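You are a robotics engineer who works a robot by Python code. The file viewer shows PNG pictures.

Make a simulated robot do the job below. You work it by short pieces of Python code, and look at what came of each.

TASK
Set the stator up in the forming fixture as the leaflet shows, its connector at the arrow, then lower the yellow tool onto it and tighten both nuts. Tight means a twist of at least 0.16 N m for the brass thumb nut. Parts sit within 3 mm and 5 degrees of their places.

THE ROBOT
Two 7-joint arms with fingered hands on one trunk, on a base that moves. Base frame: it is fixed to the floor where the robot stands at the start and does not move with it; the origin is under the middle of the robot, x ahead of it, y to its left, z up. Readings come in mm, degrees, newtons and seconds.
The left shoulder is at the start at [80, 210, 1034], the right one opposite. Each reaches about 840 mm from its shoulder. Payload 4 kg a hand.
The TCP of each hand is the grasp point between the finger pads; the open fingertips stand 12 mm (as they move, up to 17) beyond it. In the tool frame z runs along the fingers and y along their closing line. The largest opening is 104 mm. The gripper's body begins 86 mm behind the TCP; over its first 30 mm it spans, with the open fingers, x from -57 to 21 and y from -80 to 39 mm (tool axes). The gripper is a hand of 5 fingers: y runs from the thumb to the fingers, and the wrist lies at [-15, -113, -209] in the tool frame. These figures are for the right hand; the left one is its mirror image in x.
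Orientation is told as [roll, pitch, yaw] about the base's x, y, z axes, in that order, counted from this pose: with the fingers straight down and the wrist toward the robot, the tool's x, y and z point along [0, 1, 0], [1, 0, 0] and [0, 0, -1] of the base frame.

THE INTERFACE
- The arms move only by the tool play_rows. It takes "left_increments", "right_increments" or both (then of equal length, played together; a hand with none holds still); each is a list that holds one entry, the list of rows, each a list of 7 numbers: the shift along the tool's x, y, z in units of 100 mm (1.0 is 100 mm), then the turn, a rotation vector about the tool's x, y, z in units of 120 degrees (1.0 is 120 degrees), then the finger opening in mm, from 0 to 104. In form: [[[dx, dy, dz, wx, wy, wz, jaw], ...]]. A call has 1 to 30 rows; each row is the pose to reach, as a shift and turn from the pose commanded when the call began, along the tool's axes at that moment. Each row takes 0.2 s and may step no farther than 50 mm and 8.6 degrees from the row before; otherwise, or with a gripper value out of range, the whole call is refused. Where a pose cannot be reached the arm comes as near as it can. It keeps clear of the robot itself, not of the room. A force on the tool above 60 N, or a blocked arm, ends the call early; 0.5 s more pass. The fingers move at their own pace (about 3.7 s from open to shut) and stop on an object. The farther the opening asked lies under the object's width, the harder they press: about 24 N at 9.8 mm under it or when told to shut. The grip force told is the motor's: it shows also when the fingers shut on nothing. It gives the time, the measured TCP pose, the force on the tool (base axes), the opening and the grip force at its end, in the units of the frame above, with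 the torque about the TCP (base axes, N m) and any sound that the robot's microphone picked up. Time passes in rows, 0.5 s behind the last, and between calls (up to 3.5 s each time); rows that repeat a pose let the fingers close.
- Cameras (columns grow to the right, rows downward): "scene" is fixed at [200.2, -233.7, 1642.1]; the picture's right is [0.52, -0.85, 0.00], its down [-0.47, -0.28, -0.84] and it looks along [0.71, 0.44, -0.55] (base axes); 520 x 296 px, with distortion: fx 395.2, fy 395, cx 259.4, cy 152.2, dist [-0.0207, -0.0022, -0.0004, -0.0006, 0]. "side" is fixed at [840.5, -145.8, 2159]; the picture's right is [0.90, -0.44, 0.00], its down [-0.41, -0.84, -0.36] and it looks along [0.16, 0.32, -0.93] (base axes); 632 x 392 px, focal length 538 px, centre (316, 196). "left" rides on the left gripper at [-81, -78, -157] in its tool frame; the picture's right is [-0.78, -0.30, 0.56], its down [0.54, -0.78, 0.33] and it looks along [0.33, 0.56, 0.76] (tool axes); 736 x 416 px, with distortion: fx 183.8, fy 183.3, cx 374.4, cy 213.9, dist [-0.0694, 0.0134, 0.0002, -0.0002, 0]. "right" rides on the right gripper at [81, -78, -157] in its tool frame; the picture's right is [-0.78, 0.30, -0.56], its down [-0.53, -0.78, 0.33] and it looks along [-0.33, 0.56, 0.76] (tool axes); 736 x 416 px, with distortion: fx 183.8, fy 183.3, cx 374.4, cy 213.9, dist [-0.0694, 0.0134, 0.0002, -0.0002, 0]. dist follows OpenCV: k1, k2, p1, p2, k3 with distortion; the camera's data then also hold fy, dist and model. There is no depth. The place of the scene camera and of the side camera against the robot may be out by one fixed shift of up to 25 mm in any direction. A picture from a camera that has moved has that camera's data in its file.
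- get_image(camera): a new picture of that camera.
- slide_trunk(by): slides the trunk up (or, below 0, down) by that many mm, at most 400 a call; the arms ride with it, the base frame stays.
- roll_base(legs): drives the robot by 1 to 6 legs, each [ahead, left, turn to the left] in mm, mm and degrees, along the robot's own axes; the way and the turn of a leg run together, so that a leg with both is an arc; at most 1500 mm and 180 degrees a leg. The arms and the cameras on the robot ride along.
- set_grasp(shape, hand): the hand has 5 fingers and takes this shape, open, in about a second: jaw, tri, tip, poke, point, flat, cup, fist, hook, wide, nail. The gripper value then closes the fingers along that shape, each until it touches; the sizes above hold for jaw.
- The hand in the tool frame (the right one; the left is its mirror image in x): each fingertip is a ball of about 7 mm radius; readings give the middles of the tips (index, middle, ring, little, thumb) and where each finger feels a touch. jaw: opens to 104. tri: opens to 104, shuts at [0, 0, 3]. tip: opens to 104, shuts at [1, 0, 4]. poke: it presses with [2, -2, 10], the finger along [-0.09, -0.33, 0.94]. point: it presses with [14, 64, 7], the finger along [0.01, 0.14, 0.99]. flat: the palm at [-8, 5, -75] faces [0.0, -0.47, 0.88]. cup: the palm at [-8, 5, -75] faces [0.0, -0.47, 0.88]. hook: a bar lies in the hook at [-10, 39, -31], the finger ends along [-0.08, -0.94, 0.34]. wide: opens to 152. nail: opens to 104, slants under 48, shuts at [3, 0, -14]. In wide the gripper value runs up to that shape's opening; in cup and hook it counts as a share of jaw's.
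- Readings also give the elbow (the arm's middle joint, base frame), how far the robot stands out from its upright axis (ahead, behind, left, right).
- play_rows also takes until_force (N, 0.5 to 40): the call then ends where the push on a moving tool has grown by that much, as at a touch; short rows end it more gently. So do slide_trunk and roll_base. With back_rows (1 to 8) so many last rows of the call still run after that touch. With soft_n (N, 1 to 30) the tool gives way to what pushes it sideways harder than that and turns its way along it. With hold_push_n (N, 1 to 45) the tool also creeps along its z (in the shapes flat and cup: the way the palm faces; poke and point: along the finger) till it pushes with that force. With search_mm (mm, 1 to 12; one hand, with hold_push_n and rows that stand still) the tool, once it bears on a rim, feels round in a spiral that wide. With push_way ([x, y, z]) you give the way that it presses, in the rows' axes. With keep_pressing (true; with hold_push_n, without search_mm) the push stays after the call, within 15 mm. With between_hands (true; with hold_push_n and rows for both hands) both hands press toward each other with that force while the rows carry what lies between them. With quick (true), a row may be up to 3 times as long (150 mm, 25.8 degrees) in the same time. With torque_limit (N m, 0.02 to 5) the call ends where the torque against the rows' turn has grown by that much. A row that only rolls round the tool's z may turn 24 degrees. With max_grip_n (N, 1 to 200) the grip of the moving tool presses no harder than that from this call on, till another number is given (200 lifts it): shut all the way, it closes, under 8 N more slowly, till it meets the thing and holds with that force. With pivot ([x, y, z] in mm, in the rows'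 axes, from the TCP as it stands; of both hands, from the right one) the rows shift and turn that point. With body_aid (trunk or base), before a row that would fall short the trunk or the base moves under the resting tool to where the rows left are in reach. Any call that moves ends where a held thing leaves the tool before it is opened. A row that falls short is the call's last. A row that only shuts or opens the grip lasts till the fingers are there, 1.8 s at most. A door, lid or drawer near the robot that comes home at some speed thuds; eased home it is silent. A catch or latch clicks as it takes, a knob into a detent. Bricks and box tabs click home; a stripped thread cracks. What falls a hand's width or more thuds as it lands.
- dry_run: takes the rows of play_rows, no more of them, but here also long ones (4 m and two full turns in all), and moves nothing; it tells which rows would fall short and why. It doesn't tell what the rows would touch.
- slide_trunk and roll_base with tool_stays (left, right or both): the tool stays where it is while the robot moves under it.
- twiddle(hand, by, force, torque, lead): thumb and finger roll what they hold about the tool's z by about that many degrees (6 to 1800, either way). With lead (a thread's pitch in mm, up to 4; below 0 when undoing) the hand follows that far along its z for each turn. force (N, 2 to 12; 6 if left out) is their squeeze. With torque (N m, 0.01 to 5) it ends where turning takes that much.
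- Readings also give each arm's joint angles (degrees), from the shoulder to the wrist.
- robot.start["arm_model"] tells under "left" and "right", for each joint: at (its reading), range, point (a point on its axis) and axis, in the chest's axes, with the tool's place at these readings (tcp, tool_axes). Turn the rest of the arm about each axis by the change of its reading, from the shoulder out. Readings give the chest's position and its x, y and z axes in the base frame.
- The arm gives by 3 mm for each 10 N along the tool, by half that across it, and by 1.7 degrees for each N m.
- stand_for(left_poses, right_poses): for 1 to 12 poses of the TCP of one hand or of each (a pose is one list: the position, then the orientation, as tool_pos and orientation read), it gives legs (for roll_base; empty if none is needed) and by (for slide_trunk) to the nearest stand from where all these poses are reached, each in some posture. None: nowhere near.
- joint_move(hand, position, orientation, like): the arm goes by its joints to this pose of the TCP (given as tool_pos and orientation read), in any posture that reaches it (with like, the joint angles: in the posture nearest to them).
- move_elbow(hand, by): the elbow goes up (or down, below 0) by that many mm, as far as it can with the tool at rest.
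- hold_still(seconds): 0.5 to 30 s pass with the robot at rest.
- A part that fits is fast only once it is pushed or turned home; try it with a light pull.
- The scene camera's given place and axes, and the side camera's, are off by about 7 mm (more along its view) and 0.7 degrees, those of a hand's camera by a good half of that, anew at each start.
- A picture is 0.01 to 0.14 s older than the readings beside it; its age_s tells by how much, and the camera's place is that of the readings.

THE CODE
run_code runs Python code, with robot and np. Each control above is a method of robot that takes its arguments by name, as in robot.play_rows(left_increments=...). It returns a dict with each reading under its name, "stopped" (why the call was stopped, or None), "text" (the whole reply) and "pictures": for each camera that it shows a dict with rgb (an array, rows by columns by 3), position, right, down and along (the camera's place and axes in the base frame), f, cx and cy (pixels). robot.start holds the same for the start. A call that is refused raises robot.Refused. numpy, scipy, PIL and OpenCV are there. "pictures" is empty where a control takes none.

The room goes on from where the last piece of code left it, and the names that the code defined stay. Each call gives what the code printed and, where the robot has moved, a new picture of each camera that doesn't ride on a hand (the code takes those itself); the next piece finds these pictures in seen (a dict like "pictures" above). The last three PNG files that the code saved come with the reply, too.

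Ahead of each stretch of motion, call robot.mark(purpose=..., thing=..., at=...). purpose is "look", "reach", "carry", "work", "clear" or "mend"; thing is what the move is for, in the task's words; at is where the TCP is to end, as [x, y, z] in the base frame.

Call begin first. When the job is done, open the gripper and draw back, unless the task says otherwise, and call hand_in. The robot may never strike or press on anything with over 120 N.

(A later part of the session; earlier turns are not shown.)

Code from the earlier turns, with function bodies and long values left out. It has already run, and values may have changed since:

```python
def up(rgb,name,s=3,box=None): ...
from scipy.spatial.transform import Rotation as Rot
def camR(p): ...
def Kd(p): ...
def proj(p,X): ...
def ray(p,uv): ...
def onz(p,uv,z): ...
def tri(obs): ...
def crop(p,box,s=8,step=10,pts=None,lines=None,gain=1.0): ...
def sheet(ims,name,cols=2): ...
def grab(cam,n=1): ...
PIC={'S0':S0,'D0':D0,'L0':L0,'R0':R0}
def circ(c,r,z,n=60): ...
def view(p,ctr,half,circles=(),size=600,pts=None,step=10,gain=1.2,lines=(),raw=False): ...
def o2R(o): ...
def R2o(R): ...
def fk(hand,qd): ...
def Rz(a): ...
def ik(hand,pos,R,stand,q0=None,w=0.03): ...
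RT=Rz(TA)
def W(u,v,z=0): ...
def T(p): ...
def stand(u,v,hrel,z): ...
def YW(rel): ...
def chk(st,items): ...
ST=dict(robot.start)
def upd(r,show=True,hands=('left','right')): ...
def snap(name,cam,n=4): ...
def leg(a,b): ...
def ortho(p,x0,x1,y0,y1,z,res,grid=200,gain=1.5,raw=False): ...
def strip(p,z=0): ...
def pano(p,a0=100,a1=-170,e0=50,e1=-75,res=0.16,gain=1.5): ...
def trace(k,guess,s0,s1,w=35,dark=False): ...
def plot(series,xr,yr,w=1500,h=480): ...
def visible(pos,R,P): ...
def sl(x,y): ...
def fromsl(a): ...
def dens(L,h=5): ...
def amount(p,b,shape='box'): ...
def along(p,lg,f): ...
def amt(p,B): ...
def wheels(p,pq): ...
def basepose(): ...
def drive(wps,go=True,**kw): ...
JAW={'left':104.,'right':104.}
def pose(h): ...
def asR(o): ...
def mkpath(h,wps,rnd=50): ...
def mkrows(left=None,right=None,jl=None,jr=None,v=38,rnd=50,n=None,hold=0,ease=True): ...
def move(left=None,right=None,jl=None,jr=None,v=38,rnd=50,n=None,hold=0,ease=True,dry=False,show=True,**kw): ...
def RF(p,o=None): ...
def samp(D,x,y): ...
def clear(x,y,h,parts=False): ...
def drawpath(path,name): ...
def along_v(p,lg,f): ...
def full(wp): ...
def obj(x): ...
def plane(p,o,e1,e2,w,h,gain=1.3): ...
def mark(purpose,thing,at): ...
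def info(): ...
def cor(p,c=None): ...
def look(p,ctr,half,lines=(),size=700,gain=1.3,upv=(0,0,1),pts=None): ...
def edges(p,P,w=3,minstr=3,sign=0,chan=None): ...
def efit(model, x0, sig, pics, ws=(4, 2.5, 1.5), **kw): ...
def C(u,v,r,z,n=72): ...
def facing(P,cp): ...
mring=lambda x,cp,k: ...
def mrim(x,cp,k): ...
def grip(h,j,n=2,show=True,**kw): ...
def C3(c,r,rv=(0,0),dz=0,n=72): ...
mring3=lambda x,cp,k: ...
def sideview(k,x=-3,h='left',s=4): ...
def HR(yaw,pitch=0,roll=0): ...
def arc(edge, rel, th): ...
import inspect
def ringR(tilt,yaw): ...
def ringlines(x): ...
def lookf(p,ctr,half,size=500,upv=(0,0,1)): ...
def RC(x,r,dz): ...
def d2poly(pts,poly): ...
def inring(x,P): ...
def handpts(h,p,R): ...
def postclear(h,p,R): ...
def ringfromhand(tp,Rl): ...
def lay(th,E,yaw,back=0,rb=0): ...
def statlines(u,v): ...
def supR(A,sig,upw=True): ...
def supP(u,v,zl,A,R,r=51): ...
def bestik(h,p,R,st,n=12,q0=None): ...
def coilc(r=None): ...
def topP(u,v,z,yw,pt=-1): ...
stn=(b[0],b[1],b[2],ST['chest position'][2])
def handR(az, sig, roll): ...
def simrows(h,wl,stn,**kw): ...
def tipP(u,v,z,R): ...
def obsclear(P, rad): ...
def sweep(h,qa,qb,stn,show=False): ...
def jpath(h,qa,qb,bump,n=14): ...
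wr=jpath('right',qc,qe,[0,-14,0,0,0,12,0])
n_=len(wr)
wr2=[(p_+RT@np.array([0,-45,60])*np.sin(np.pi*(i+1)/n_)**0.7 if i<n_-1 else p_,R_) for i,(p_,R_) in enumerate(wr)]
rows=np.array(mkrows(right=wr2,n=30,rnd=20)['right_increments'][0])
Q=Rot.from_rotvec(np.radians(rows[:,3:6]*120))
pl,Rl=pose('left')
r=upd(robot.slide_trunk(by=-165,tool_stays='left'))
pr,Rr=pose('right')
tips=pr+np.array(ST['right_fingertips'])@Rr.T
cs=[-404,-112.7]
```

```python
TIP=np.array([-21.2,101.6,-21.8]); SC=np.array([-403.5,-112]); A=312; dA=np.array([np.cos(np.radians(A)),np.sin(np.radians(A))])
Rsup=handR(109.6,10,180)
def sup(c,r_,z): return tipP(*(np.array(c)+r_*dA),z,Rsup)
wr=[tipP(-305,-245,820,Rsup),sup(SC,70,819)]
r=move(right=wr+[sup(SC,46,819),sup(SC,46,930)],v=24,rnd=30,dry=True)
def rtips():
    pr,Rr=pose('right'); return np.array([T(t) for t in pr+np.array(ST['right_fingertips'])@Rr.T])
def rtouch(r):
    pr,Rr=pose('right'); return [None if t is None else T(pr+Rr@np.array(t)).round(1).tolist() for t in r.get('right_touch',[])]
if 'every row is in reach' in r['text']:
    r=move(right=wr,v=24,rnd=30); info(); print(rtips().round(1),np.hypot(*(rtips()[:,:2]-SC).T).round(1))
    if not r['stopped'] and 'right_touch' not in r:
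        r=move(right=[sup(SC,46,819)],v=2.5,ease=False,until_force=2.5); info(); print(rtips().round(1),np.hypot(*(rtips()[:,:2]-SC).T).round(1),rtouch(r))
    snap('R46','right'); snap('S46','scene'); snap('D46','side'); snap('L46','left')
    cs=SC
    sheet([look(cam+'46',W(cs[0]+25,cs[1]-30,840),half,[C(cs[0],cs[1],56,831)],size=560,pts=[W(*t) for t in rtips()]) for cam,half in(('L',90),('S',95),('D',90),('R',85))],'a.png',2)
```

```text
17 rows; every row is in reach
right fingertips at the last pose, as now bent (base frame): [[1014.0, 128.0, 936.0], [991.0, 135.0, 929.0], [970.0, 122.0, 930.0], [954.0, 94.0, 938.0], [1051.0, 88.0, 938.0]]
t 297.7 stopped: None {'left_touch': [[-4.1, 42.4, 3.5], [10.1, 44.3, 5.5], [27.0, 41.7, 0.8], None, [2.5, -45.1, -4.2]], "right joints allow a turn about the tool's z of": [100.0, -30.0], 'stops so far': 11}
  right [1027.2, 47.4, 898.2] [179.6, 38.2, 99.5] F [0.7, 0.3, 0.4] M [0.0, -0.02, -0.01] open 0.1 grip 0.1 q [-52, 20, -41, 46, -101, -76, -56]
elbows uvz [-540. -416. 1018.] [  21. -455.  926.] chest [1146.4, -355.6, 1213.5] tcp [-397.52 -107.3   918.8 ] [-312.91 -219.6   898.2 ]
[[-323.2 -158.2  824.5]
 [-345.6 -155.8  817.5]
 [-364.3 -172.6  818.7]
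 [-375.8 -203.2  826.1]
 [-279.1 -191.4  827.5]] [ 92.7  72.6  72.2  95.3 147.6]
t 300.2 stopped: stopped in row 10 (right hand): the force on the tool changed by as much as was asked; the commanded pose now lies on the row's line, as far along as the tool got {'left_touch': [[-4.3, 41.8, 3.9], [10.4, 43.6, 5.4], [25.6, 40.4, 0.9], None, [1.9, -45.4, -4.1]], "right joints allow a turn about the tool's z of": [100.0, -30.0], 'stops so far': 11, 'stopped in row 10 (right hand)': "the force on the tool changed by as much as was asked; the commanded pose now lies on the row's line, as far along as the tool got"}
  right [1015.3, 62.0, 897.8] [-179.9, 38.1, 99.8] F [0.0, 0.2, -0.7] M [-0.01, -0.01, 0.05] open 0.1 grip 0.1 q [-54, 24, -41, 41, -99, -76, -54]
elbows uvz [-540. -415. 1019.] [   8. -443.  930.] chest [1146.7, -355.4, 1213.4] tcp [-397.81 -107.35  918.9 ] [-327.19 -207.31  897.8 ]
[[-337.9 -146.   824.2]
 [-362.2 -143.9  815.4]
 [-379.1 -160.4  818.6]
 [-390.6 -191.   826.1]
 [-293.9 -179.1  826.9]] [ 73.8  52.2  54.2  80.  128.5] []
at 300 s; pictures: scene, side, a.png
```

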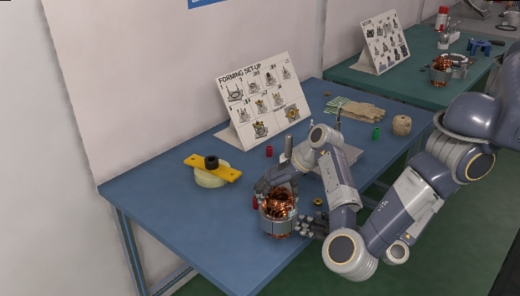

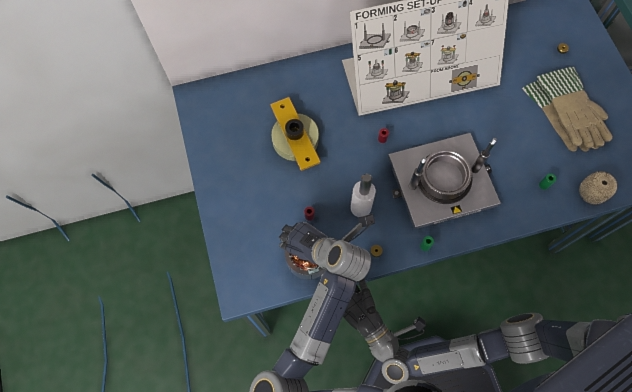

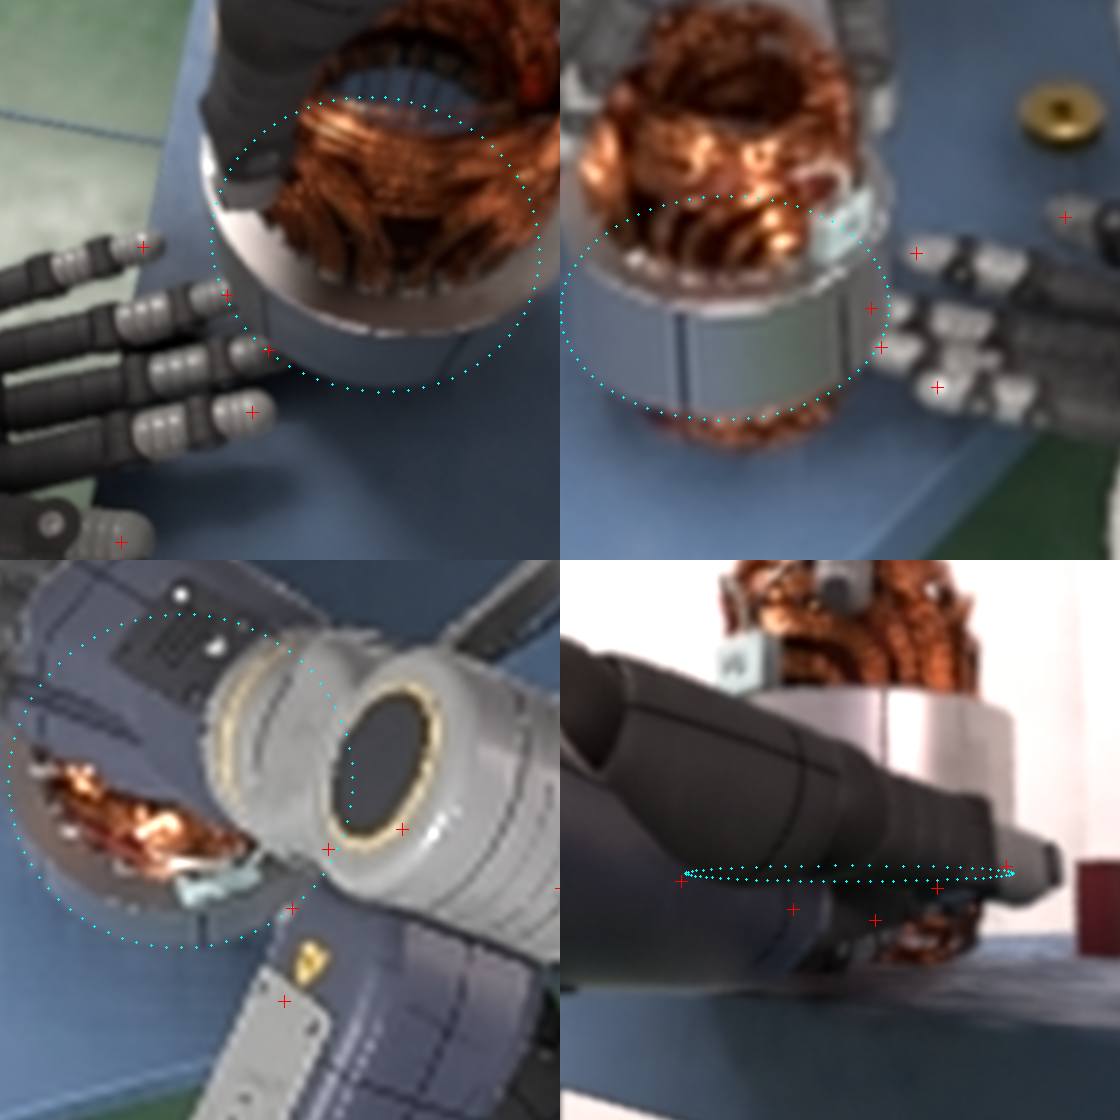

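```python
mark('carry','stator',W(6,4,944))
def both(dl=None,dr=None,rl=None,rr=None,n=4,hold=2,ease=False,pivr=None,show=True,**kw):
    # table-axis shifts (mm) and rotation vectors (deg, table axes) from the commanded poses; right turns about its finger tips
    a={}; w=np.minimum(np.minimum(np.arange(1,n+1),np.arange(n,0,-1))/3,1) if ease else np.ones(n); fr=np.cumsum(w)/w.sum()
    for h,d,rv in(('left',dl,rl),('right',dr,rr)):
        if d is None: continue
        R0=pose(h)[1]; d=R0.T@RT@np.array(d,float); rv=np.zeros(3) if rv is None else R0.T@RT@np.array(rv,float); rows=[]
        pv=(TIP if pivr is None else np.array(pivr,float)) if h=='right' else np.zeros(3)
        for f in fr:
            Rm=Rot.from_rotvec(np.radians(rv*f)).as_matrix(); rows.append([float(x) for x in np.r_[(d*f+pv-Rm@pv)/100,rv*f/120,JAW[h]]])
        a[h+'_increments']=[rows+[rows[-1]]*hold]
    r=upd(robot.play_rows(**a,**kw),False)
    if show: rep(r)
    return r
def rep(r):
    print('t',r['time_s'],r['stopped'])
    for h in('left','right'):
        print(' ',h,T(pose(h)[0]).round(1),r[h+'_orientation'],'F',(RT.T@np.array(r[h+'_ft_force'])).round(1),'mean',(RT.T@np.array(r[h+'_mean force'])).round(1) if h+'_mean force' in r else None,'M',(RT.T@np.array(r[h+'_torque'])).round(2),'open',r[h+'_opening'],r[h+'_finger_force'],'q',np.round(r[h+'_joint angles']).astype(int).tolist()); print('     touch',r.get(h+'_touch'))
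def repsup(r):
    tp,Rl=pose('left'); c_=T(tp+Rl@np.r_[coilc(),0]); t=rtips()[1:3]; print('  tips',t.round(1).tolist(),'r',np.hypot(*(t[:,:2]-c_[:2]).T).round(1),ST['right_fingertips'][1:3],'touch',rtouch(r))
axp=np.array([np.sin(np.radians(109.6)),-np.cos(np.radians(109.6)),0])  # +: finger tips up
r=both([0,0,2],[*(-2.5*dA),17],rr=axp*5,n=6,hold=3); repsup(r)
```

```text
t 302.5 None
  left [-397.7 -107.4  919.8] [0.1, -1.2, 114.2] F [ 0.6 -1.7 -3. ] mean [-0.  -1.4 -3.2] M [0.02 0.07 0.03] open 88.1 24.1 q [59, 50, -81, 110, 16, -96, 67]
     touch [[-4.3, 41.6, 3.5], [9.8, 43.9, 4.4], [25.3, 41.4, 1.1], None, [-0.2, -45.4, -3.9]]
  right [-324.7 -212.5  904.5] [179.1, 34.4, 99.1] F [ 2.2 -3.2 -6.5] mean [ 2.7 -3.3 -5.4] M [-0.6  -0.42 -0.04] open 0.1 0.0 q [-55, 25, -42, 38, -101, -79, -52]
     touch [None, [-13.0, 110.1, -17.7], [-33.0, 95.8, -21.7], None, None]
coil centre in tool [ 9.9 -1.2] table [-405.2 -113.9  919.8]
  tips [[-359.0, -143.8, 826.3], [-377.2, -160.4, 827.0]] r [55.  54.2] [[-10.1, 107.0, -21.4], [-32.8, 98.6, -25.9]] touch [None, [-363.3, -140.4, 827.5], [-377.5, -160.4, 832.0], None, None]
at 302 s; pictures: scene, side
```

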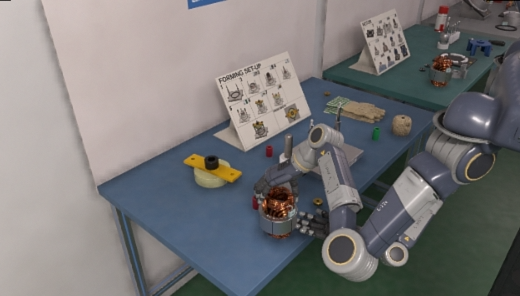

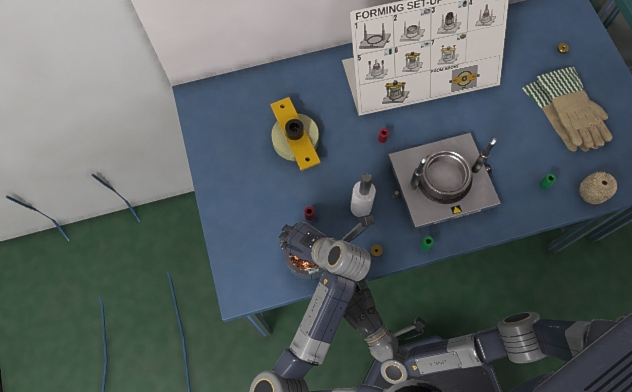

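```python
r=both([0,0,3],[*(-3*dA),10],rr=axp*6,n=5,hold=3); repsup(r)
snap('R47','right'); snap('S47','scene'); snap('D47','side'); snap('L47','left')
sheet([look(cam+'47',W(cs[0]+25,cs[1]-30,840),half,[C(cs[0],cs[1],56,831)],size=560) for cam,half in(('L',60),('S',95),('R',85))],'a.png',3)
```

```text
t 304.4 None
  left [-400.7 -105.7  919.5] [0.2, -1.1, 114.2] F [-3.5  2.9 -9.9] mean [-3.7  3.2 -9.9] M [-0.1  -0.09  0.05] open 88.8 24.3 q [58, 51, -81, 110, 17, -97, 67]
     touch [[-3.3, 43.5, 4.0], [9.9, 44.8, 4.8], [26.5, 41.4, 0.3], None, [1.4, -43.6, -3.3]]
  right [-325.8 -216.4  901. ] [178.7, 30.0, 98.4] F [  3.6  -4.8 -13.9] mean [  3.7  -3.2 -12.4] M [-1.28 -0.91 -0.17] open 0.1 0.1 q [-59, 28, -42, 29, -101, -84, -47]
     touch [None, [-12.0, 110.2, -18.0], [-32.7, 95.9, -21.4], None, None]
coil centre in tool [9.  0.2] table [-408.3 -110.6  919.5]
  tips [[-360.6, -141.4, 829.9], [-379.7, -158.6, 829.6]] r [56.7 55.8] [[-9.7, 106.7, -20.3], [-33.4, 98.0, -25.1]] touch [None, [-364.1, -138.2, 830.1], [-379.2, -158.4, 833.9], None, None]
at 304 s; pictures: scene, side, a.png
```

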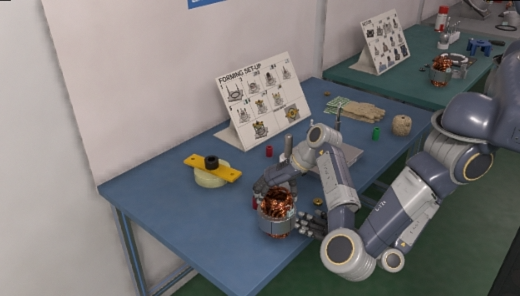

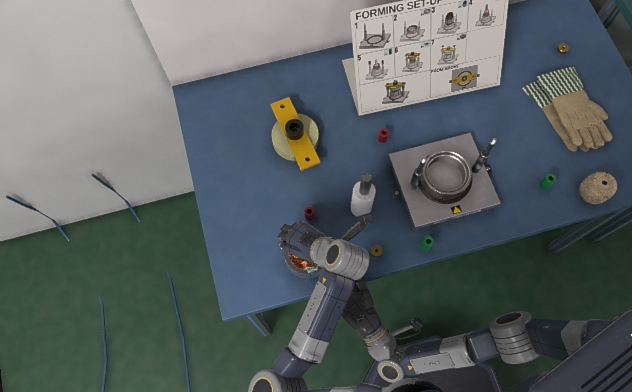

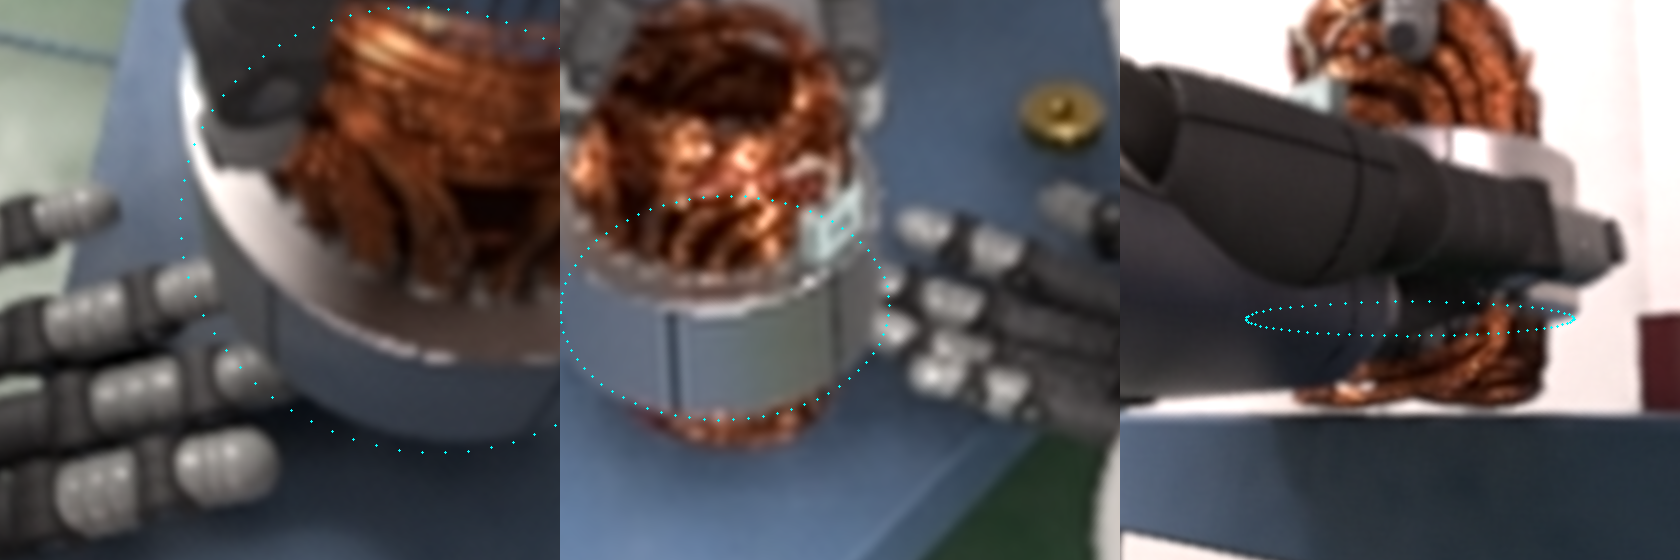

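```python
r=both([0,0,19],[*(-1*dA),21],n=7,hold=3,ease=True); repsup(r); info()
snap('R48','right'); snap('S48','scene'); snap('D48','side'); snap('L48','left')
sheet([look(cam+'48',W(cs[0]+25,cs[1]-30,860),half,[C(cs[0],cs[1],56,851)],size=560) for cam,half in(('L',60),('S',95),('R',85))],'a.png',3)
```

```text
t 306.9 None
  left [-401.2 -105.4  938.2] [0.1, -0.6, 114.3] F [ -4.6   4.  -11.6] mean [ -4.7   3.9 -10.8] M [-0.12 -0.18  0.04] open 89.5 23.9 q [57, 52, -78, 110, 19, -100, 66]
     touch [[-5.0, 44.4, 0.4], [10.2, 44.1, 5.2], [27.5, 42.6, 0.0], None, [2.0, -44.3, -1.7]]
  right [-325.9 -216.5  918.1] [178.3, 30.6, 98.1] F [  5.   -3.4 -16.5] mean [  4.8  -3.7 -16. ] M [-1.39 -1.05 -0.26] open 0.1 0.0 q [-54, 26, -43, 38, -103, -82, -53]
     touch [None, [-12.3, 109.1, -16.9], [-33.1, 95.2, -20.7], None, None]
coil centre in tool [8.9 0.6] table [-408.8 -110.   938.2]
  tips [[-360.1, -142.1, 847.2], [-379.6, -159.2, 847.0]] r [58.3 57.3] [[-9.9, 106.2, -19.3], [-33.9, 97.5, -23.9]] touch [None, [-363.6, -139.3, 847.7], [-378.8, -159.3, 851.0], None, None]
elbows uvz [-541. -407. 1027.] [  -1. -436.  936.] chest [1144.2, -350.1, 1212.6] tcp [-401.21 -105.41  938.2 ] [-325.85 -216.52  918.1 ]
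at 307 s; pictures: scene, side, a.png
```

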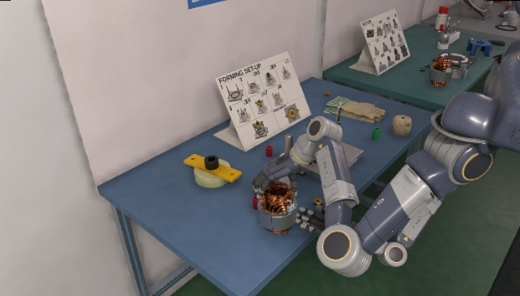

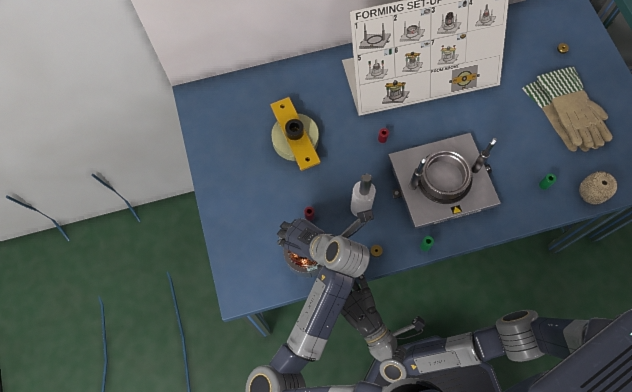

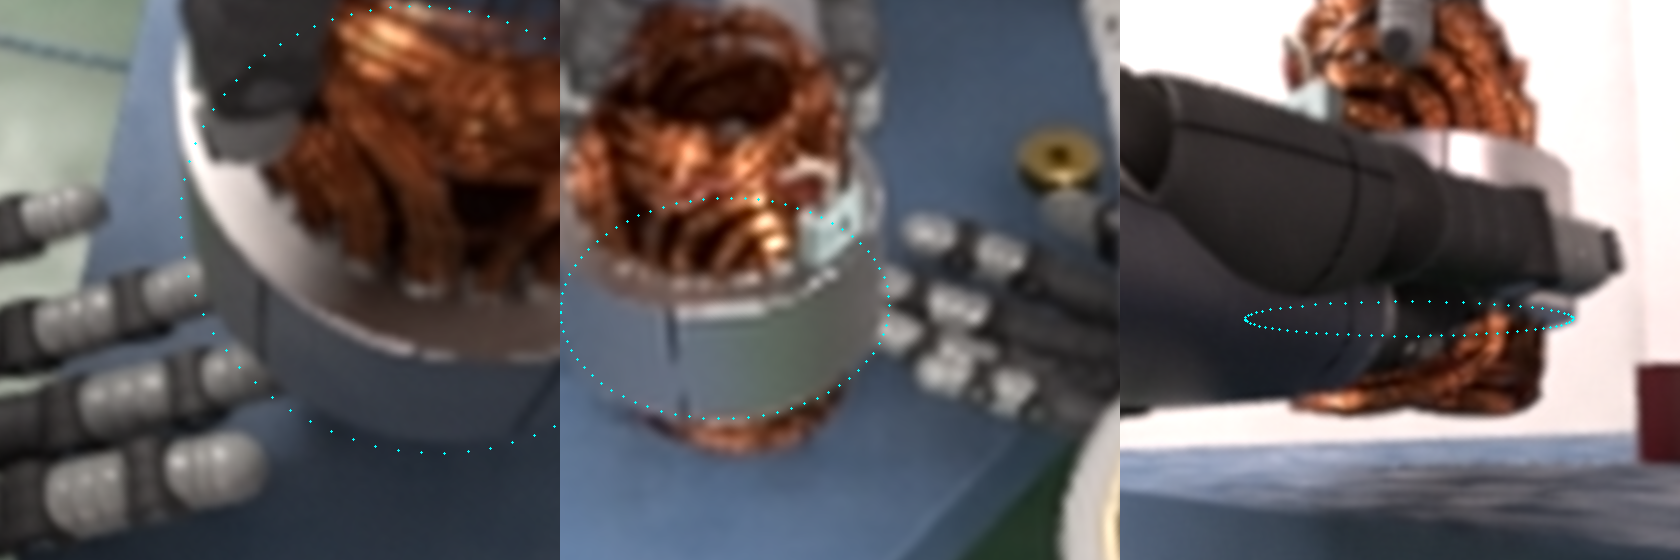

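```python
r=both([*(2*dA),9],[*(-2*dA),10],n=4,hold=0,show=False)
r=both([0,-12,53],[0,-12,54],n=9,hold=3,ease=True); repsup(r); info()
snap('R49','right'); snap('S49','scene'); snap('D49','side'); snap('L49','left')
sheet([look(cam+'49',W(cs[0]+25,cs[1]-42,922),half,[C(cs[0],cs[1]-12,56,913)],size=560) for cam,half in(('L',60),('S',95),('R',85))],'a.png',3)
```

```text
t 311.0 None
  left [-399.6 -120.4 1000.6] [0.1, -0.6, 114.3] F [ -4.9   4.6 -10.5] mean [ -5.1   4.1 -10. ] M [-0.21 -0.2   0.02] open 89.0 23.7 q [53, 59, -68, 115, 27, -110, 66]
     touch [[-3.7, 43.6, 0.1], [11.3, 45.9, 4.7], [27.8, 42.8, 1.5], None, [1.9, -42.9, -0.1]]
  right [-323.2 -230.2  982.6] [178.2, 31.0, 98.1] F [  4.6  -4.2 -17.1] mean [  4.9  -4.4 -17.3] M [-1.48 -1.15 -0.24] open 0.1 0.0 q [-48, 20, -44, 59, -105, -75, -67]
     touch [None, [-13.1, 108.9, -16.8], [-32.7, 95.8, -20.4], None, None]
coil centre in tool [11.1  1. ] table [-409.3 -125.8 1000.6]
  tips [[-358.1, -156.6, 910.8], [-376.0, -172.6, 910.3]] r [59.8 57.5] [[-10.8, 106.2, -19.6], [-32.9, 98.2, -24.3]] touch [None, [-361.5, -153.8, 911.8], [-375.9, -172.6, 914.9], None, None]
elbows uvz [-547. -380. 1051.] [  28. -447.  927.] chest [1145.8, -352.0, 1212.0] tcp [-399.56 -120.36 1000.6 ] [-323.22 -230.17  982.6 ]
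at 311 s; pictures: scene, side, a.png
```

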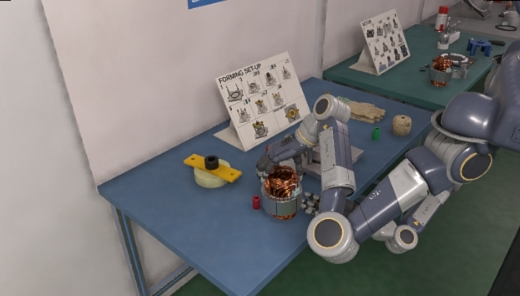

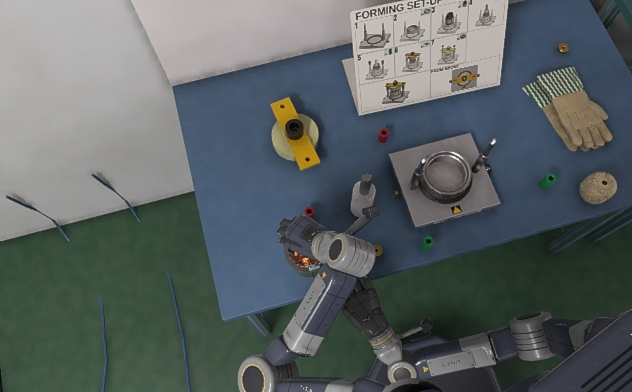

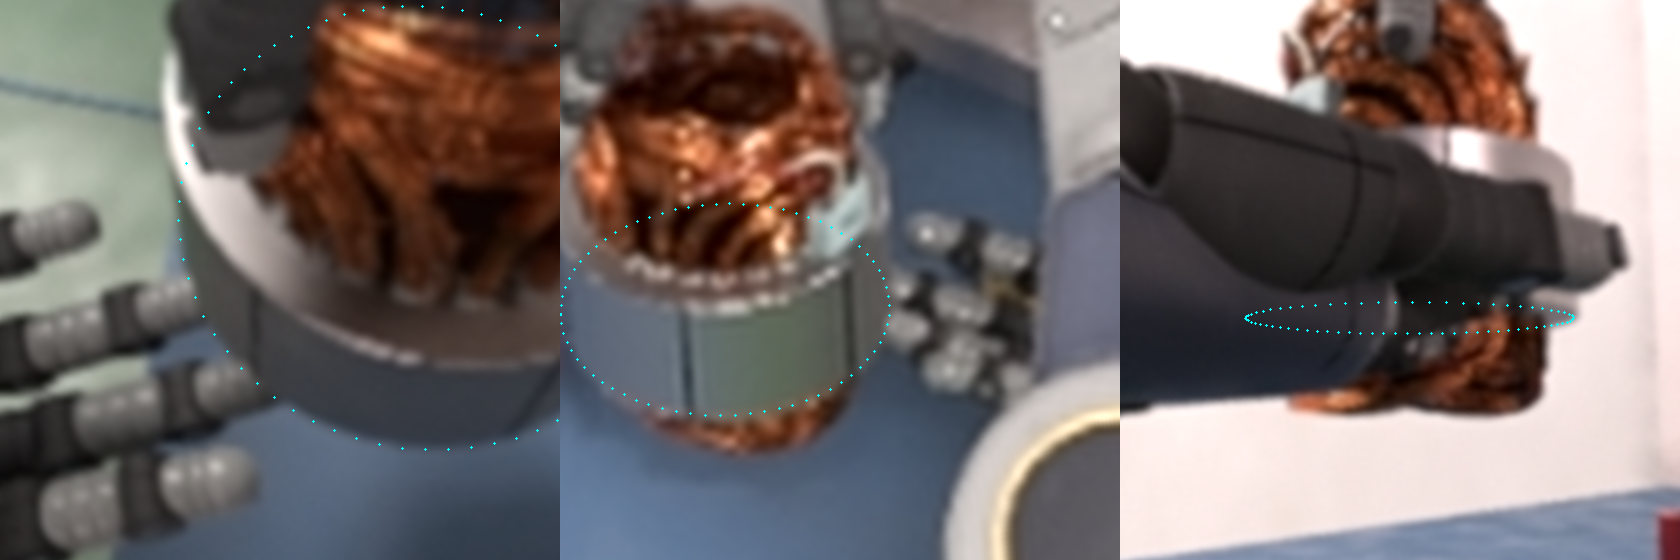

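```python
CMDR={'left':HR(34.2,-1.2),'right':handR(109.8,-1,180)}
src=inspect.getsource(both).replace("R0=pose(h)[1];","R0=CMDR[h];").replace("a[h+'_increments']=","CMDR[h]=R0@Rm; a[h+'_increments']=")
exec(src)
r=both([*(1*dA),0],[*(-2.5*dA),0],n=2,hold=3); repsup(r)
```

```text
t 312.2 None
  left [-399.5 -120.1 1001. ] [0.1, -0.6, 114.3] F [-6.5  4.7 -8.9] mean [-6.   5.2 -9.3] M [-0.17 -0.14  0.02] open 89.3 24.2 q [53, 59, -68, 115, 27, -110, 66]
     touch [[-3.9, 45.0, 0.1], [10.7, 46.2, 5.5], [26.5, 42.8, -0.2], None, [1.5, -42.6, -0.1]]
  right [-324.9 -229.4  982.6] [178.0, 31.2, 98.1] F [  4.8  -4.4 -17.5] mean [  6.   -5.1 -17.7] M [-1.54 -1.19 -0.25] open 0.1 0.1 q [-48, 20, -44, 59, -104, -75, -67]
     touch [None, [-12.7, 108.8, -17.4], [-32.2, 95.1, -19.9], None, None]
coil centre in tool [8.4 1.6] table [-407.3 -123.5 1001. ]
  tips [[-360.0, -155.6, 911.2], [-377.2, -173.1, 910.6]] r [57.1 57.9] [[-11.0, 106.4, -18.7], [-33.0, 97.1, -24.2]] touch [None, [-362.5, -153.6, 911.0], [-376.8, -172.3, 915.4], None, None]
at 312 s; pictures: scene, side
```

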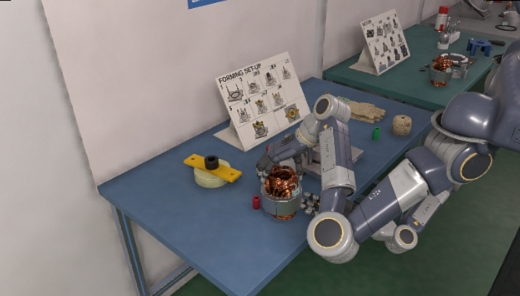

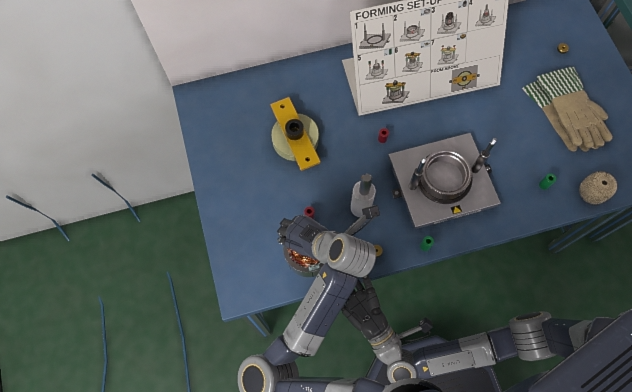

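```python
bu=T(np.r_[basepose()[:2],0]); print(bu,basepose())
t1=W(bu[0]+403,bu[1]-14)
r=drive([(t1[0],t1[1],basepose()[2])],until_force=20); rep(r); repsup(r); info()
snap('R50','right'); snap('S50','scene'); snap('D50','side'); snap('L50','left')
c=W(0,-90,900)
sheet([look(cam+'50',c,half,[C(0,0,63,866.3)],size=600) for cam,half in(('L',150),('S',150),('D',150),('R',150))],'a.png',2)
```

```text
[-124.73 -596.03    0.  ] [1146.45 -356.2    80.15]
[ -16. -403.   -0.] wheel clearance [ 710. 1010.  681.  982.]
t 320.6 stopped: None {'left_touch': [[-3.2, 44.8, -0.4], [10.7, 45.6, 4.5], [27.4, 42.9, 0.6], None, [2.2, -42.4, 0.5]], 'right_touch': [None, [-13.2, 108.7, -17.2], [-33.0, 94.3, -20.0], None, None], 'stops so far': 11}
  left [1353.3, 75.7, 1000.2] [0.1, -0.9, 114.2] F [-4.8, 6.4, -10.5] M [-0.12, -0.09, 0.05] open 90.0 grip 23.8 q [53, 59, -68, 115, 26, -110, 66]
  right [1407.0, -44.0, 982.3] [178.0, 31.2, 98.0] F [5.2, -6.5, -17.5] M [-1.76, -0.92, -0.25] open 0.1 grip 0.0 q [-48, 20, -44, 58, -104, -75, -67]
[1539.7, -443.6, 80.0] [1538.0, -436.7, 1213.6] uv [ 276.31 -609.87    0.  ] out [536.0, 270.0, 503.0, 298.0]
t 320.6 None
  left [   3.2 -134.6 1000.2] [0.1, -0.9, 114.2] F [ -5.8   5.5 -10.5] mean None M [-0.1  -0.11  0.05] open 90.0 23.8 q [53, 59, -68, 115, 26, -110, 66]
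     touch [[-3.2, 44.8, -0.4], [10.7, 45.6, 4.5], [27.4, 42.9, 0.6], None, [2.2, -42.4, 0.5]]
  right [  77.  -243.   982.3] [178.0, 31.2, 98.0] F [  6.3  -5.5 -17.5] mean None M [-1.57 -1.21 -0.25] open 0.1 0.0 q [-48, 20, -44, 58, -104, -75, -67]
     touch [None, [-13.2, 108.7, -17.2], [-33.0, 94.3, -20.0], None, None]
coil centre in tool [9.9 1.4] table [  -5.8 -138.9 1000.2]
  tips [[42.0, -169.1, 910.9], [24.8, -186.5, 910.3]] r [56.5 56.5] [[-11.0, 106.4, -18.7], [-33.0, 97.1, -24.2]] touch [None, [39.0, -167.2, 910.9], [24.7, -186.7, 915.4], None, None]
elbows uvz [-146. -394. 1052.] [ 431. -461.  928.] chest [1538.0, -436.7, 1213.6] tcp [   3.17 -134.55 1000.2 ] [  77.03 -242.98  982.3 ]
at 321 s; pictures: scene, side, a.png
```

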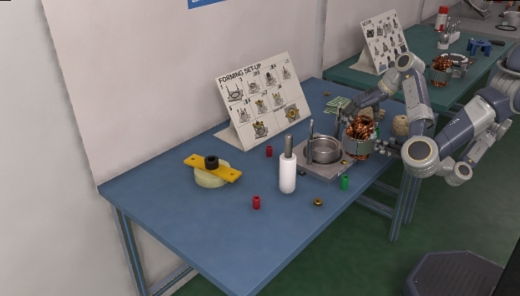

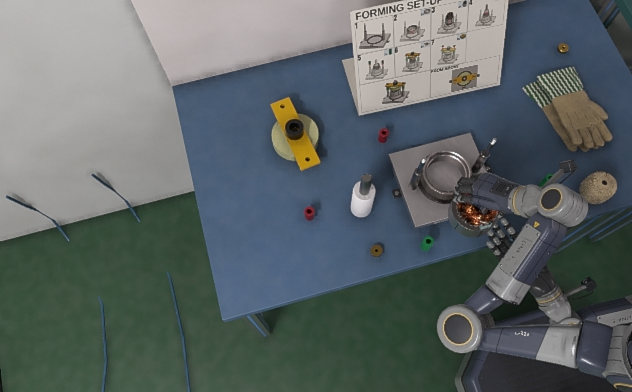

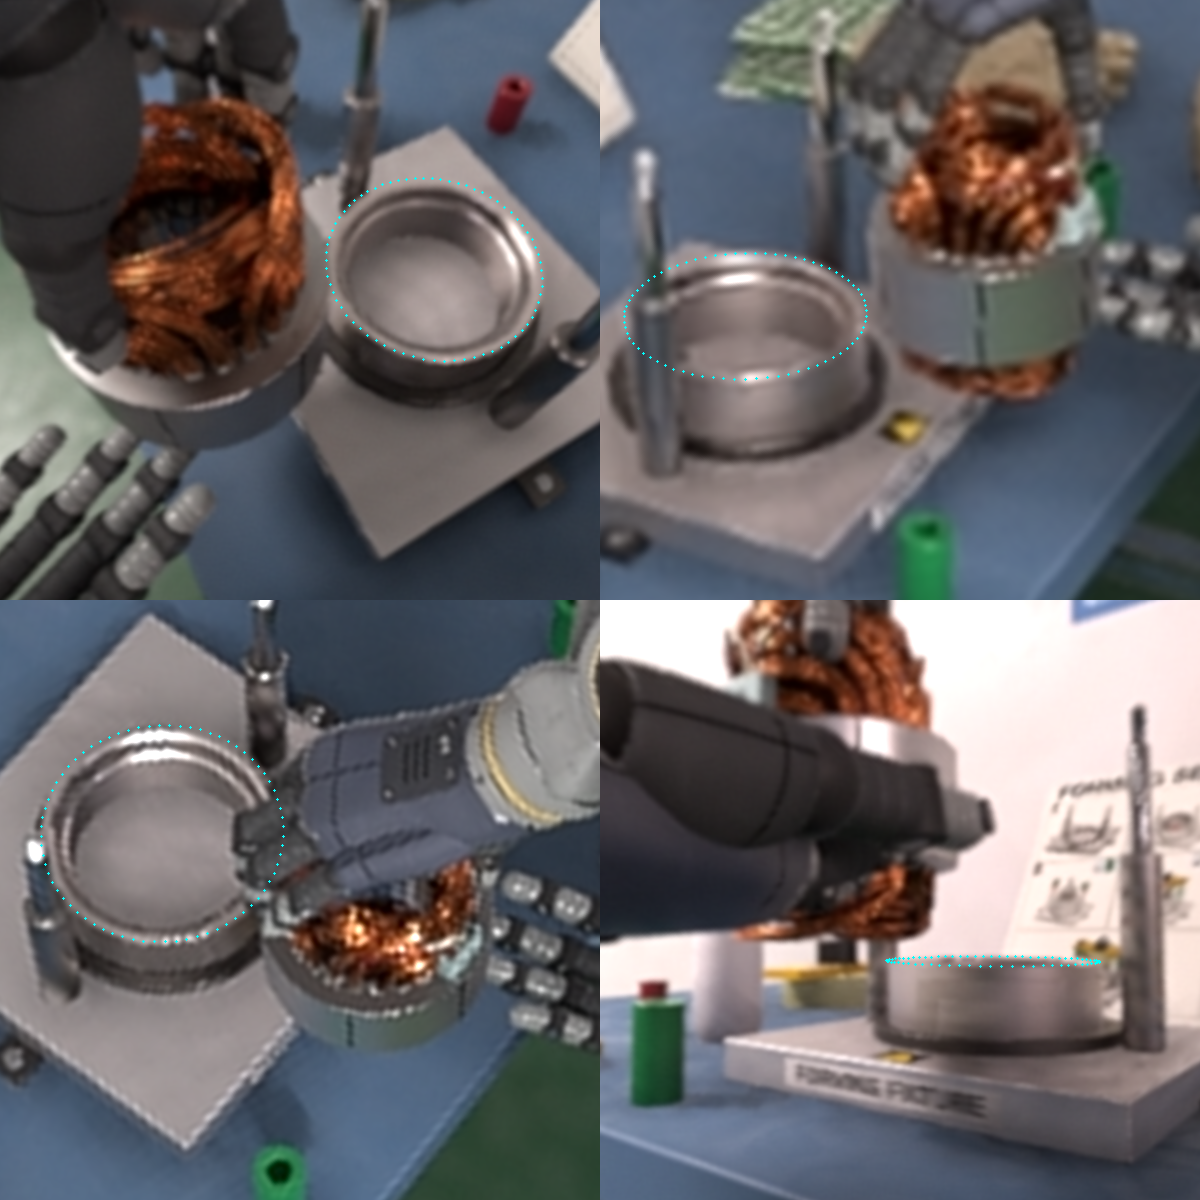

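```python
def sil(x,r,z0,z1,cp,n=12):
    Rm=RT@Rot.from_rotvec(np.radians([x[3],x[4],0])).as_matrix(); c0=W(*x[:3]); d=Rm.T@(cp-c0); a=np.arctan2(d[1],d[0]); b=np.arccos(r/np.hypot(*d[:2]))
    return [c0+np.c_[np.full(n,r*np.cos(a+s*b)),np.full(n,r*np.sin(a+s*b)),np.linspace(z0,z1,n)]@Rm.T for s in(1,-1)]
def stl(x,k):
    cp=cor(PIC[k])['position']; return [C3(x[:3],56,x[3:5],51),C3(x[:3],56,x[3:5],0),C3(x[:3],44,x[3:5],-28)]+sil(x,56,0,51,cp)
def mstat(x,cp,k):
    t=C3(x[:3],x[5],x[3:5],51); b=C3(x[:3],x[5],x[3:5],0); out=[]
    if k[0]=='R': return [(t,facing(t,cp)>0.1)]+[(sil(x,x[5],30,48,cp)[0],None)]
    out=[(t,facing(t,cp)>0),(b,facing(b,cp)>0.05)]
    if k[0]=='S': out+=[(s,None) for s in sil(x,x[5],10,45,cp)]
    return out
xs=efit(mstat,[-1,-142,912,-2.8,-2.5,55.7],[5,5,5,3,3,0.5],['L50','S50','D50','R50'],ws=(2.5,1.5,1.2)); print(xs.round(1))
c=W(*xs[:3])+[0,0,20]
sheet([look(cam+'50',c,85,stl(xs,cam+'50'),size=600) for cam in 'LSDR'],'a.png',2)
```

```text
n 190 median px 0.17
[  -1.8 -138.5  911.6   -1.2   -0.6   56.2]
at 321 s; pictures: a.png
```

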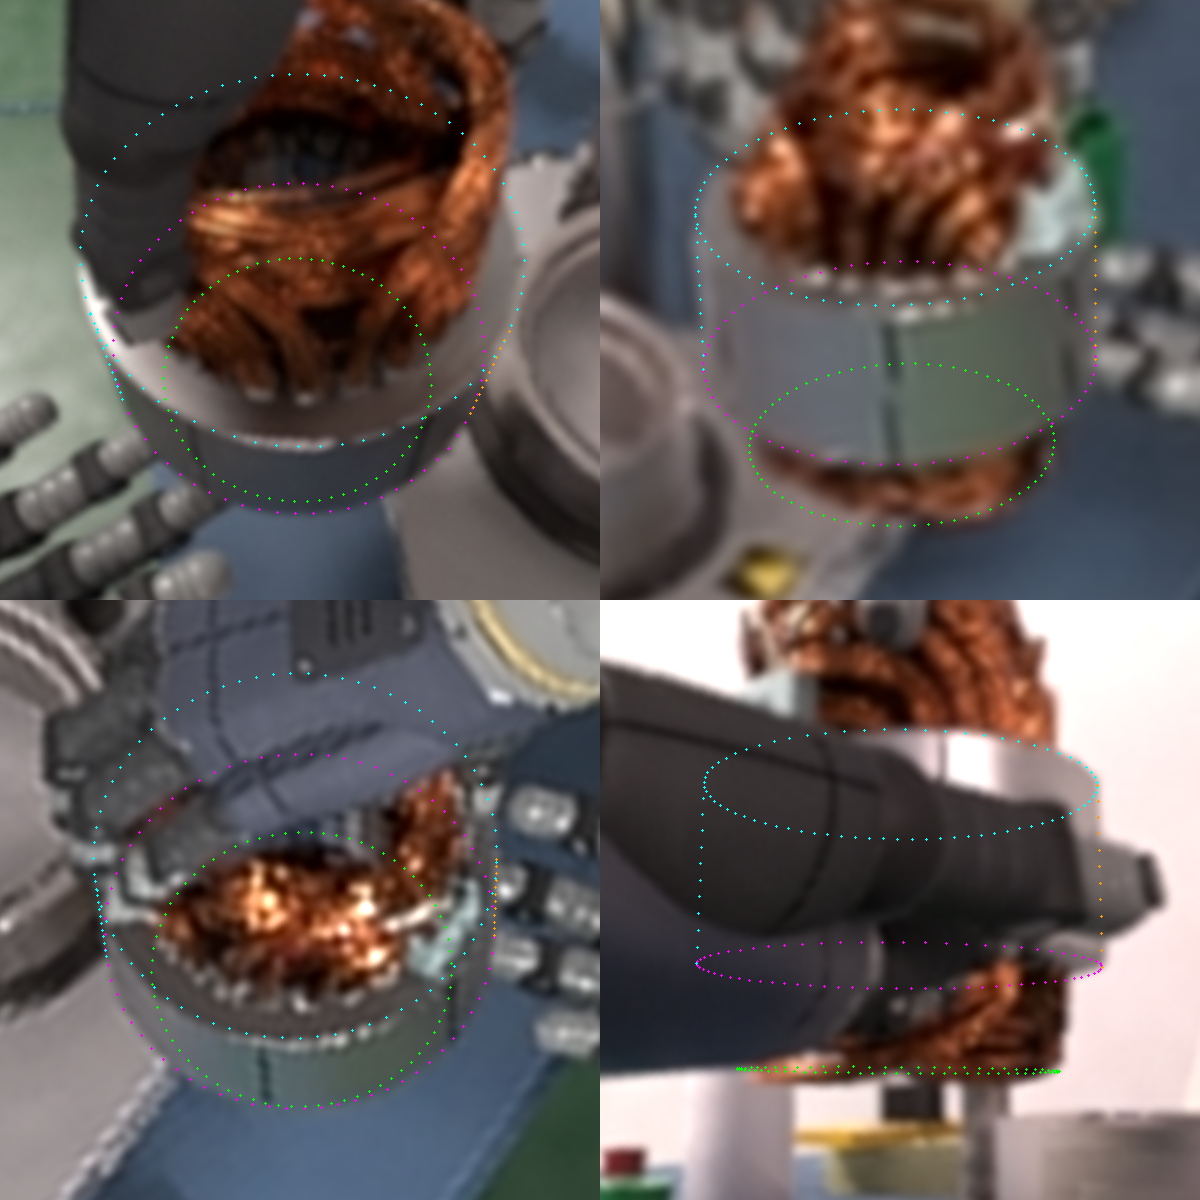

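```python
r=upd(robot.roll_base(legs=[[138,-2,0]],until_force=12),False); rep(r); repsup(r); info()
snap('R51','right'); snap('S51','scene'); snap('D51','side'); snap('L51','left')
d=T(PIC['L51']['left_pose'][0])-T(PIC['L50']['left_pose'][0]); print(d)
xs=efit(mstat,xs+np.r_[d,0,0,0],[3,3,3,2,2,0.3],['L51','S51','D51','R51'],ws=(1.5,1.2)); print(xs.round(1))
c=W(0,0,900)
sheet([look(cam+'51',c,95,stl(xs,cam+'51')[:3]+[C(0,0,63,866.3)],size=600) for cam in 'LSDR'],'a.png',2)
```

```text
t 323.8 None
  left [  7.9   4.7 999.8] [0.1, -0.8, 114.2] F [-5.1  6.  -9.6] mean None M [-0.09 -0.07  0.04] open 90.0 24.1 q [53, 59, -68, 115, 26, -110, 66]
     touch [[-4.0, 45.1, -0.6], [10.2, 45.2, 5.1], [26.3, 43.3, 1.1], None, [2.5, -43.0, -0.4]]
  right [  80.6 -104.1  982. ] [178.1, 31.1, 97.9] F [  6.7  -5.8 -17.7] mean None M [-1.62 -1.21 -0.26] open 0.1 0.1 q [-48, 20, -44, 58, -104, -75, -67]
     touch [None, [-12.1, 107.7, -16.2], [-32.5, 96.4, -20.7], None, None]
coil centre in tool [8.8 1.4] table [ -0.1   0.9 999.8]
  tips [[45.7, -31.4, 909.5], [28.5, -46.7, 910.1]] r [56.1 55.5] [[-11.4, 105.9, -20.4], [-32.6, 97.7, -24.0]] touch [None, [43.8, -28.1, 912.2], [28.4, -46.1, 913.6], None, None]
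elbows uvz [-143. -254. 1052.] [ 429. -325.  928.] chest [1564.3, -300.9, 1213.4] tcp [  7.92   4.74 999.8 ] [  80.63 -104.09  982.  ]
[  4.75 139.29  -0.4 ]
  n 199 median px 0.2
[  1.2   0.5 913.4  -0.9  -0.4  57. ]
at 324 s; pictures: scene, side, a.png
```

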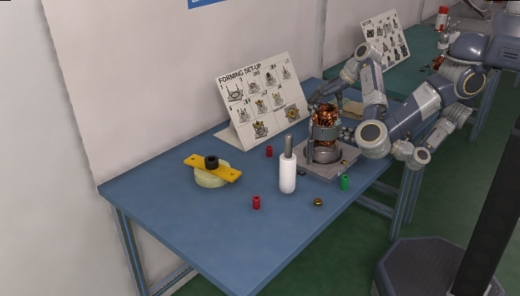

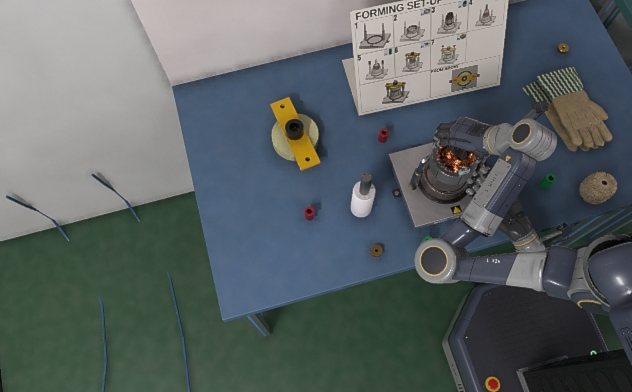

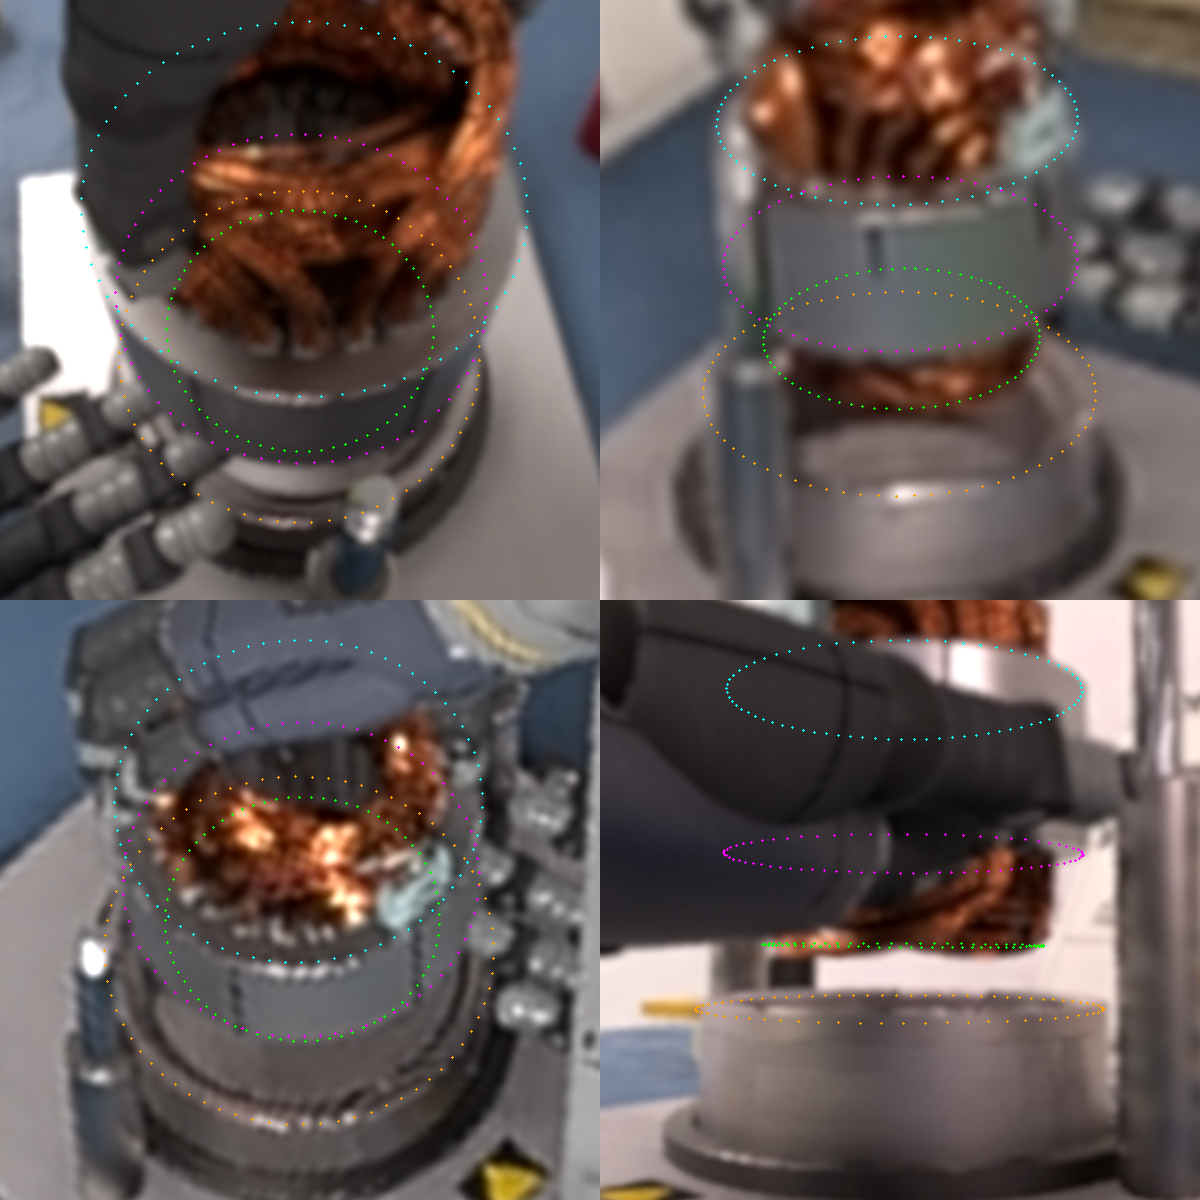

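```python
r=both([-1.2,-1.2,-33],[-1.2,-1.2,-33],n=11,hold=3,until_force=6); repsup(r); info()
snap('R52','right'); snap('S52','scene'); snap('D52','side'); snap('L52','left')
d=T(PIC['L52']['left_pose'][0])-T(PIC['L51']['left_pose'][0]); print(d)
xs=efit(mstat,np.r_[np.array([1.2,0.5,911.5])+d,-1.3,-0.8,56.2],[2,2,1,1,1,0.1],['L52','S52','D52','R52'],ws=(1.5,1.2)); print(xs.round(1))
c=W(0,0,880)
sheet([look(cam+'52',c,90,stl(xs,cam+'52')[:2]+[C(0,0,63,866.3)],size=600) for cam in 'LSDR'],'a.png',2)
```

```text
t 327.1 None
  left [  4.6   2.7 967.8] [0.1, -0.8, 114.1] F [-6.5  4.4 -8.9] mean [-6.1  5.3 -8.6] M [-0.13 -0.13  0.01] open 90.0 24.1 q [56, 54, -74, 115, 22, -106, 66]
     touch [[-3.4, 44.9, 0.0], [9.5, 45.9, 5.0], [26.7, 43.1, 0.8], None, [2.1, -43.3, -0.3]]
  right [  80.2 -107.8  950. ] [178.2, 31.1, 97.8] F [  6.3  -4.8 -16.9] mean [  6.2  -5.6 -17.1] M [-1.57 -1.21 -0.29] open 0.1 0.1 q [-51, 22, -44, 50, -103, -79, -61]
     touch [None, [-12.5, 109.0, -18.5], [-31.5, 95.3, -19.8], None, None]
coil centre in tool [9.1 1.3] table [ -3.7  -1.3 967.8]
  tips [[44.9, -34.7, 879.0], [29.1, -50.7, 878.1]] r [58.9 59.3] [[-11.7, 105.6, -18.9], [-31.8, 97.1, -24.4]] touch [None, [43.2, -32.0, 877.5], [29.0, -49.9, 883.0], None, None]
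elbows uvz [-137. -278. 1035.] [ 418. -322.  928.] chest [1563.2, -302.3, 1212.8] tcp [  4.62   2.73 967.8 ] [  80.18 -107.83  950.  ]
[ -3.3   -2.01 -32.  ]
  n 175 median px 0.2
[ -1.1  -1.5 880.4  -1.5   0.   56.1]
at 327 s; pictures: scene, side, a.png
```

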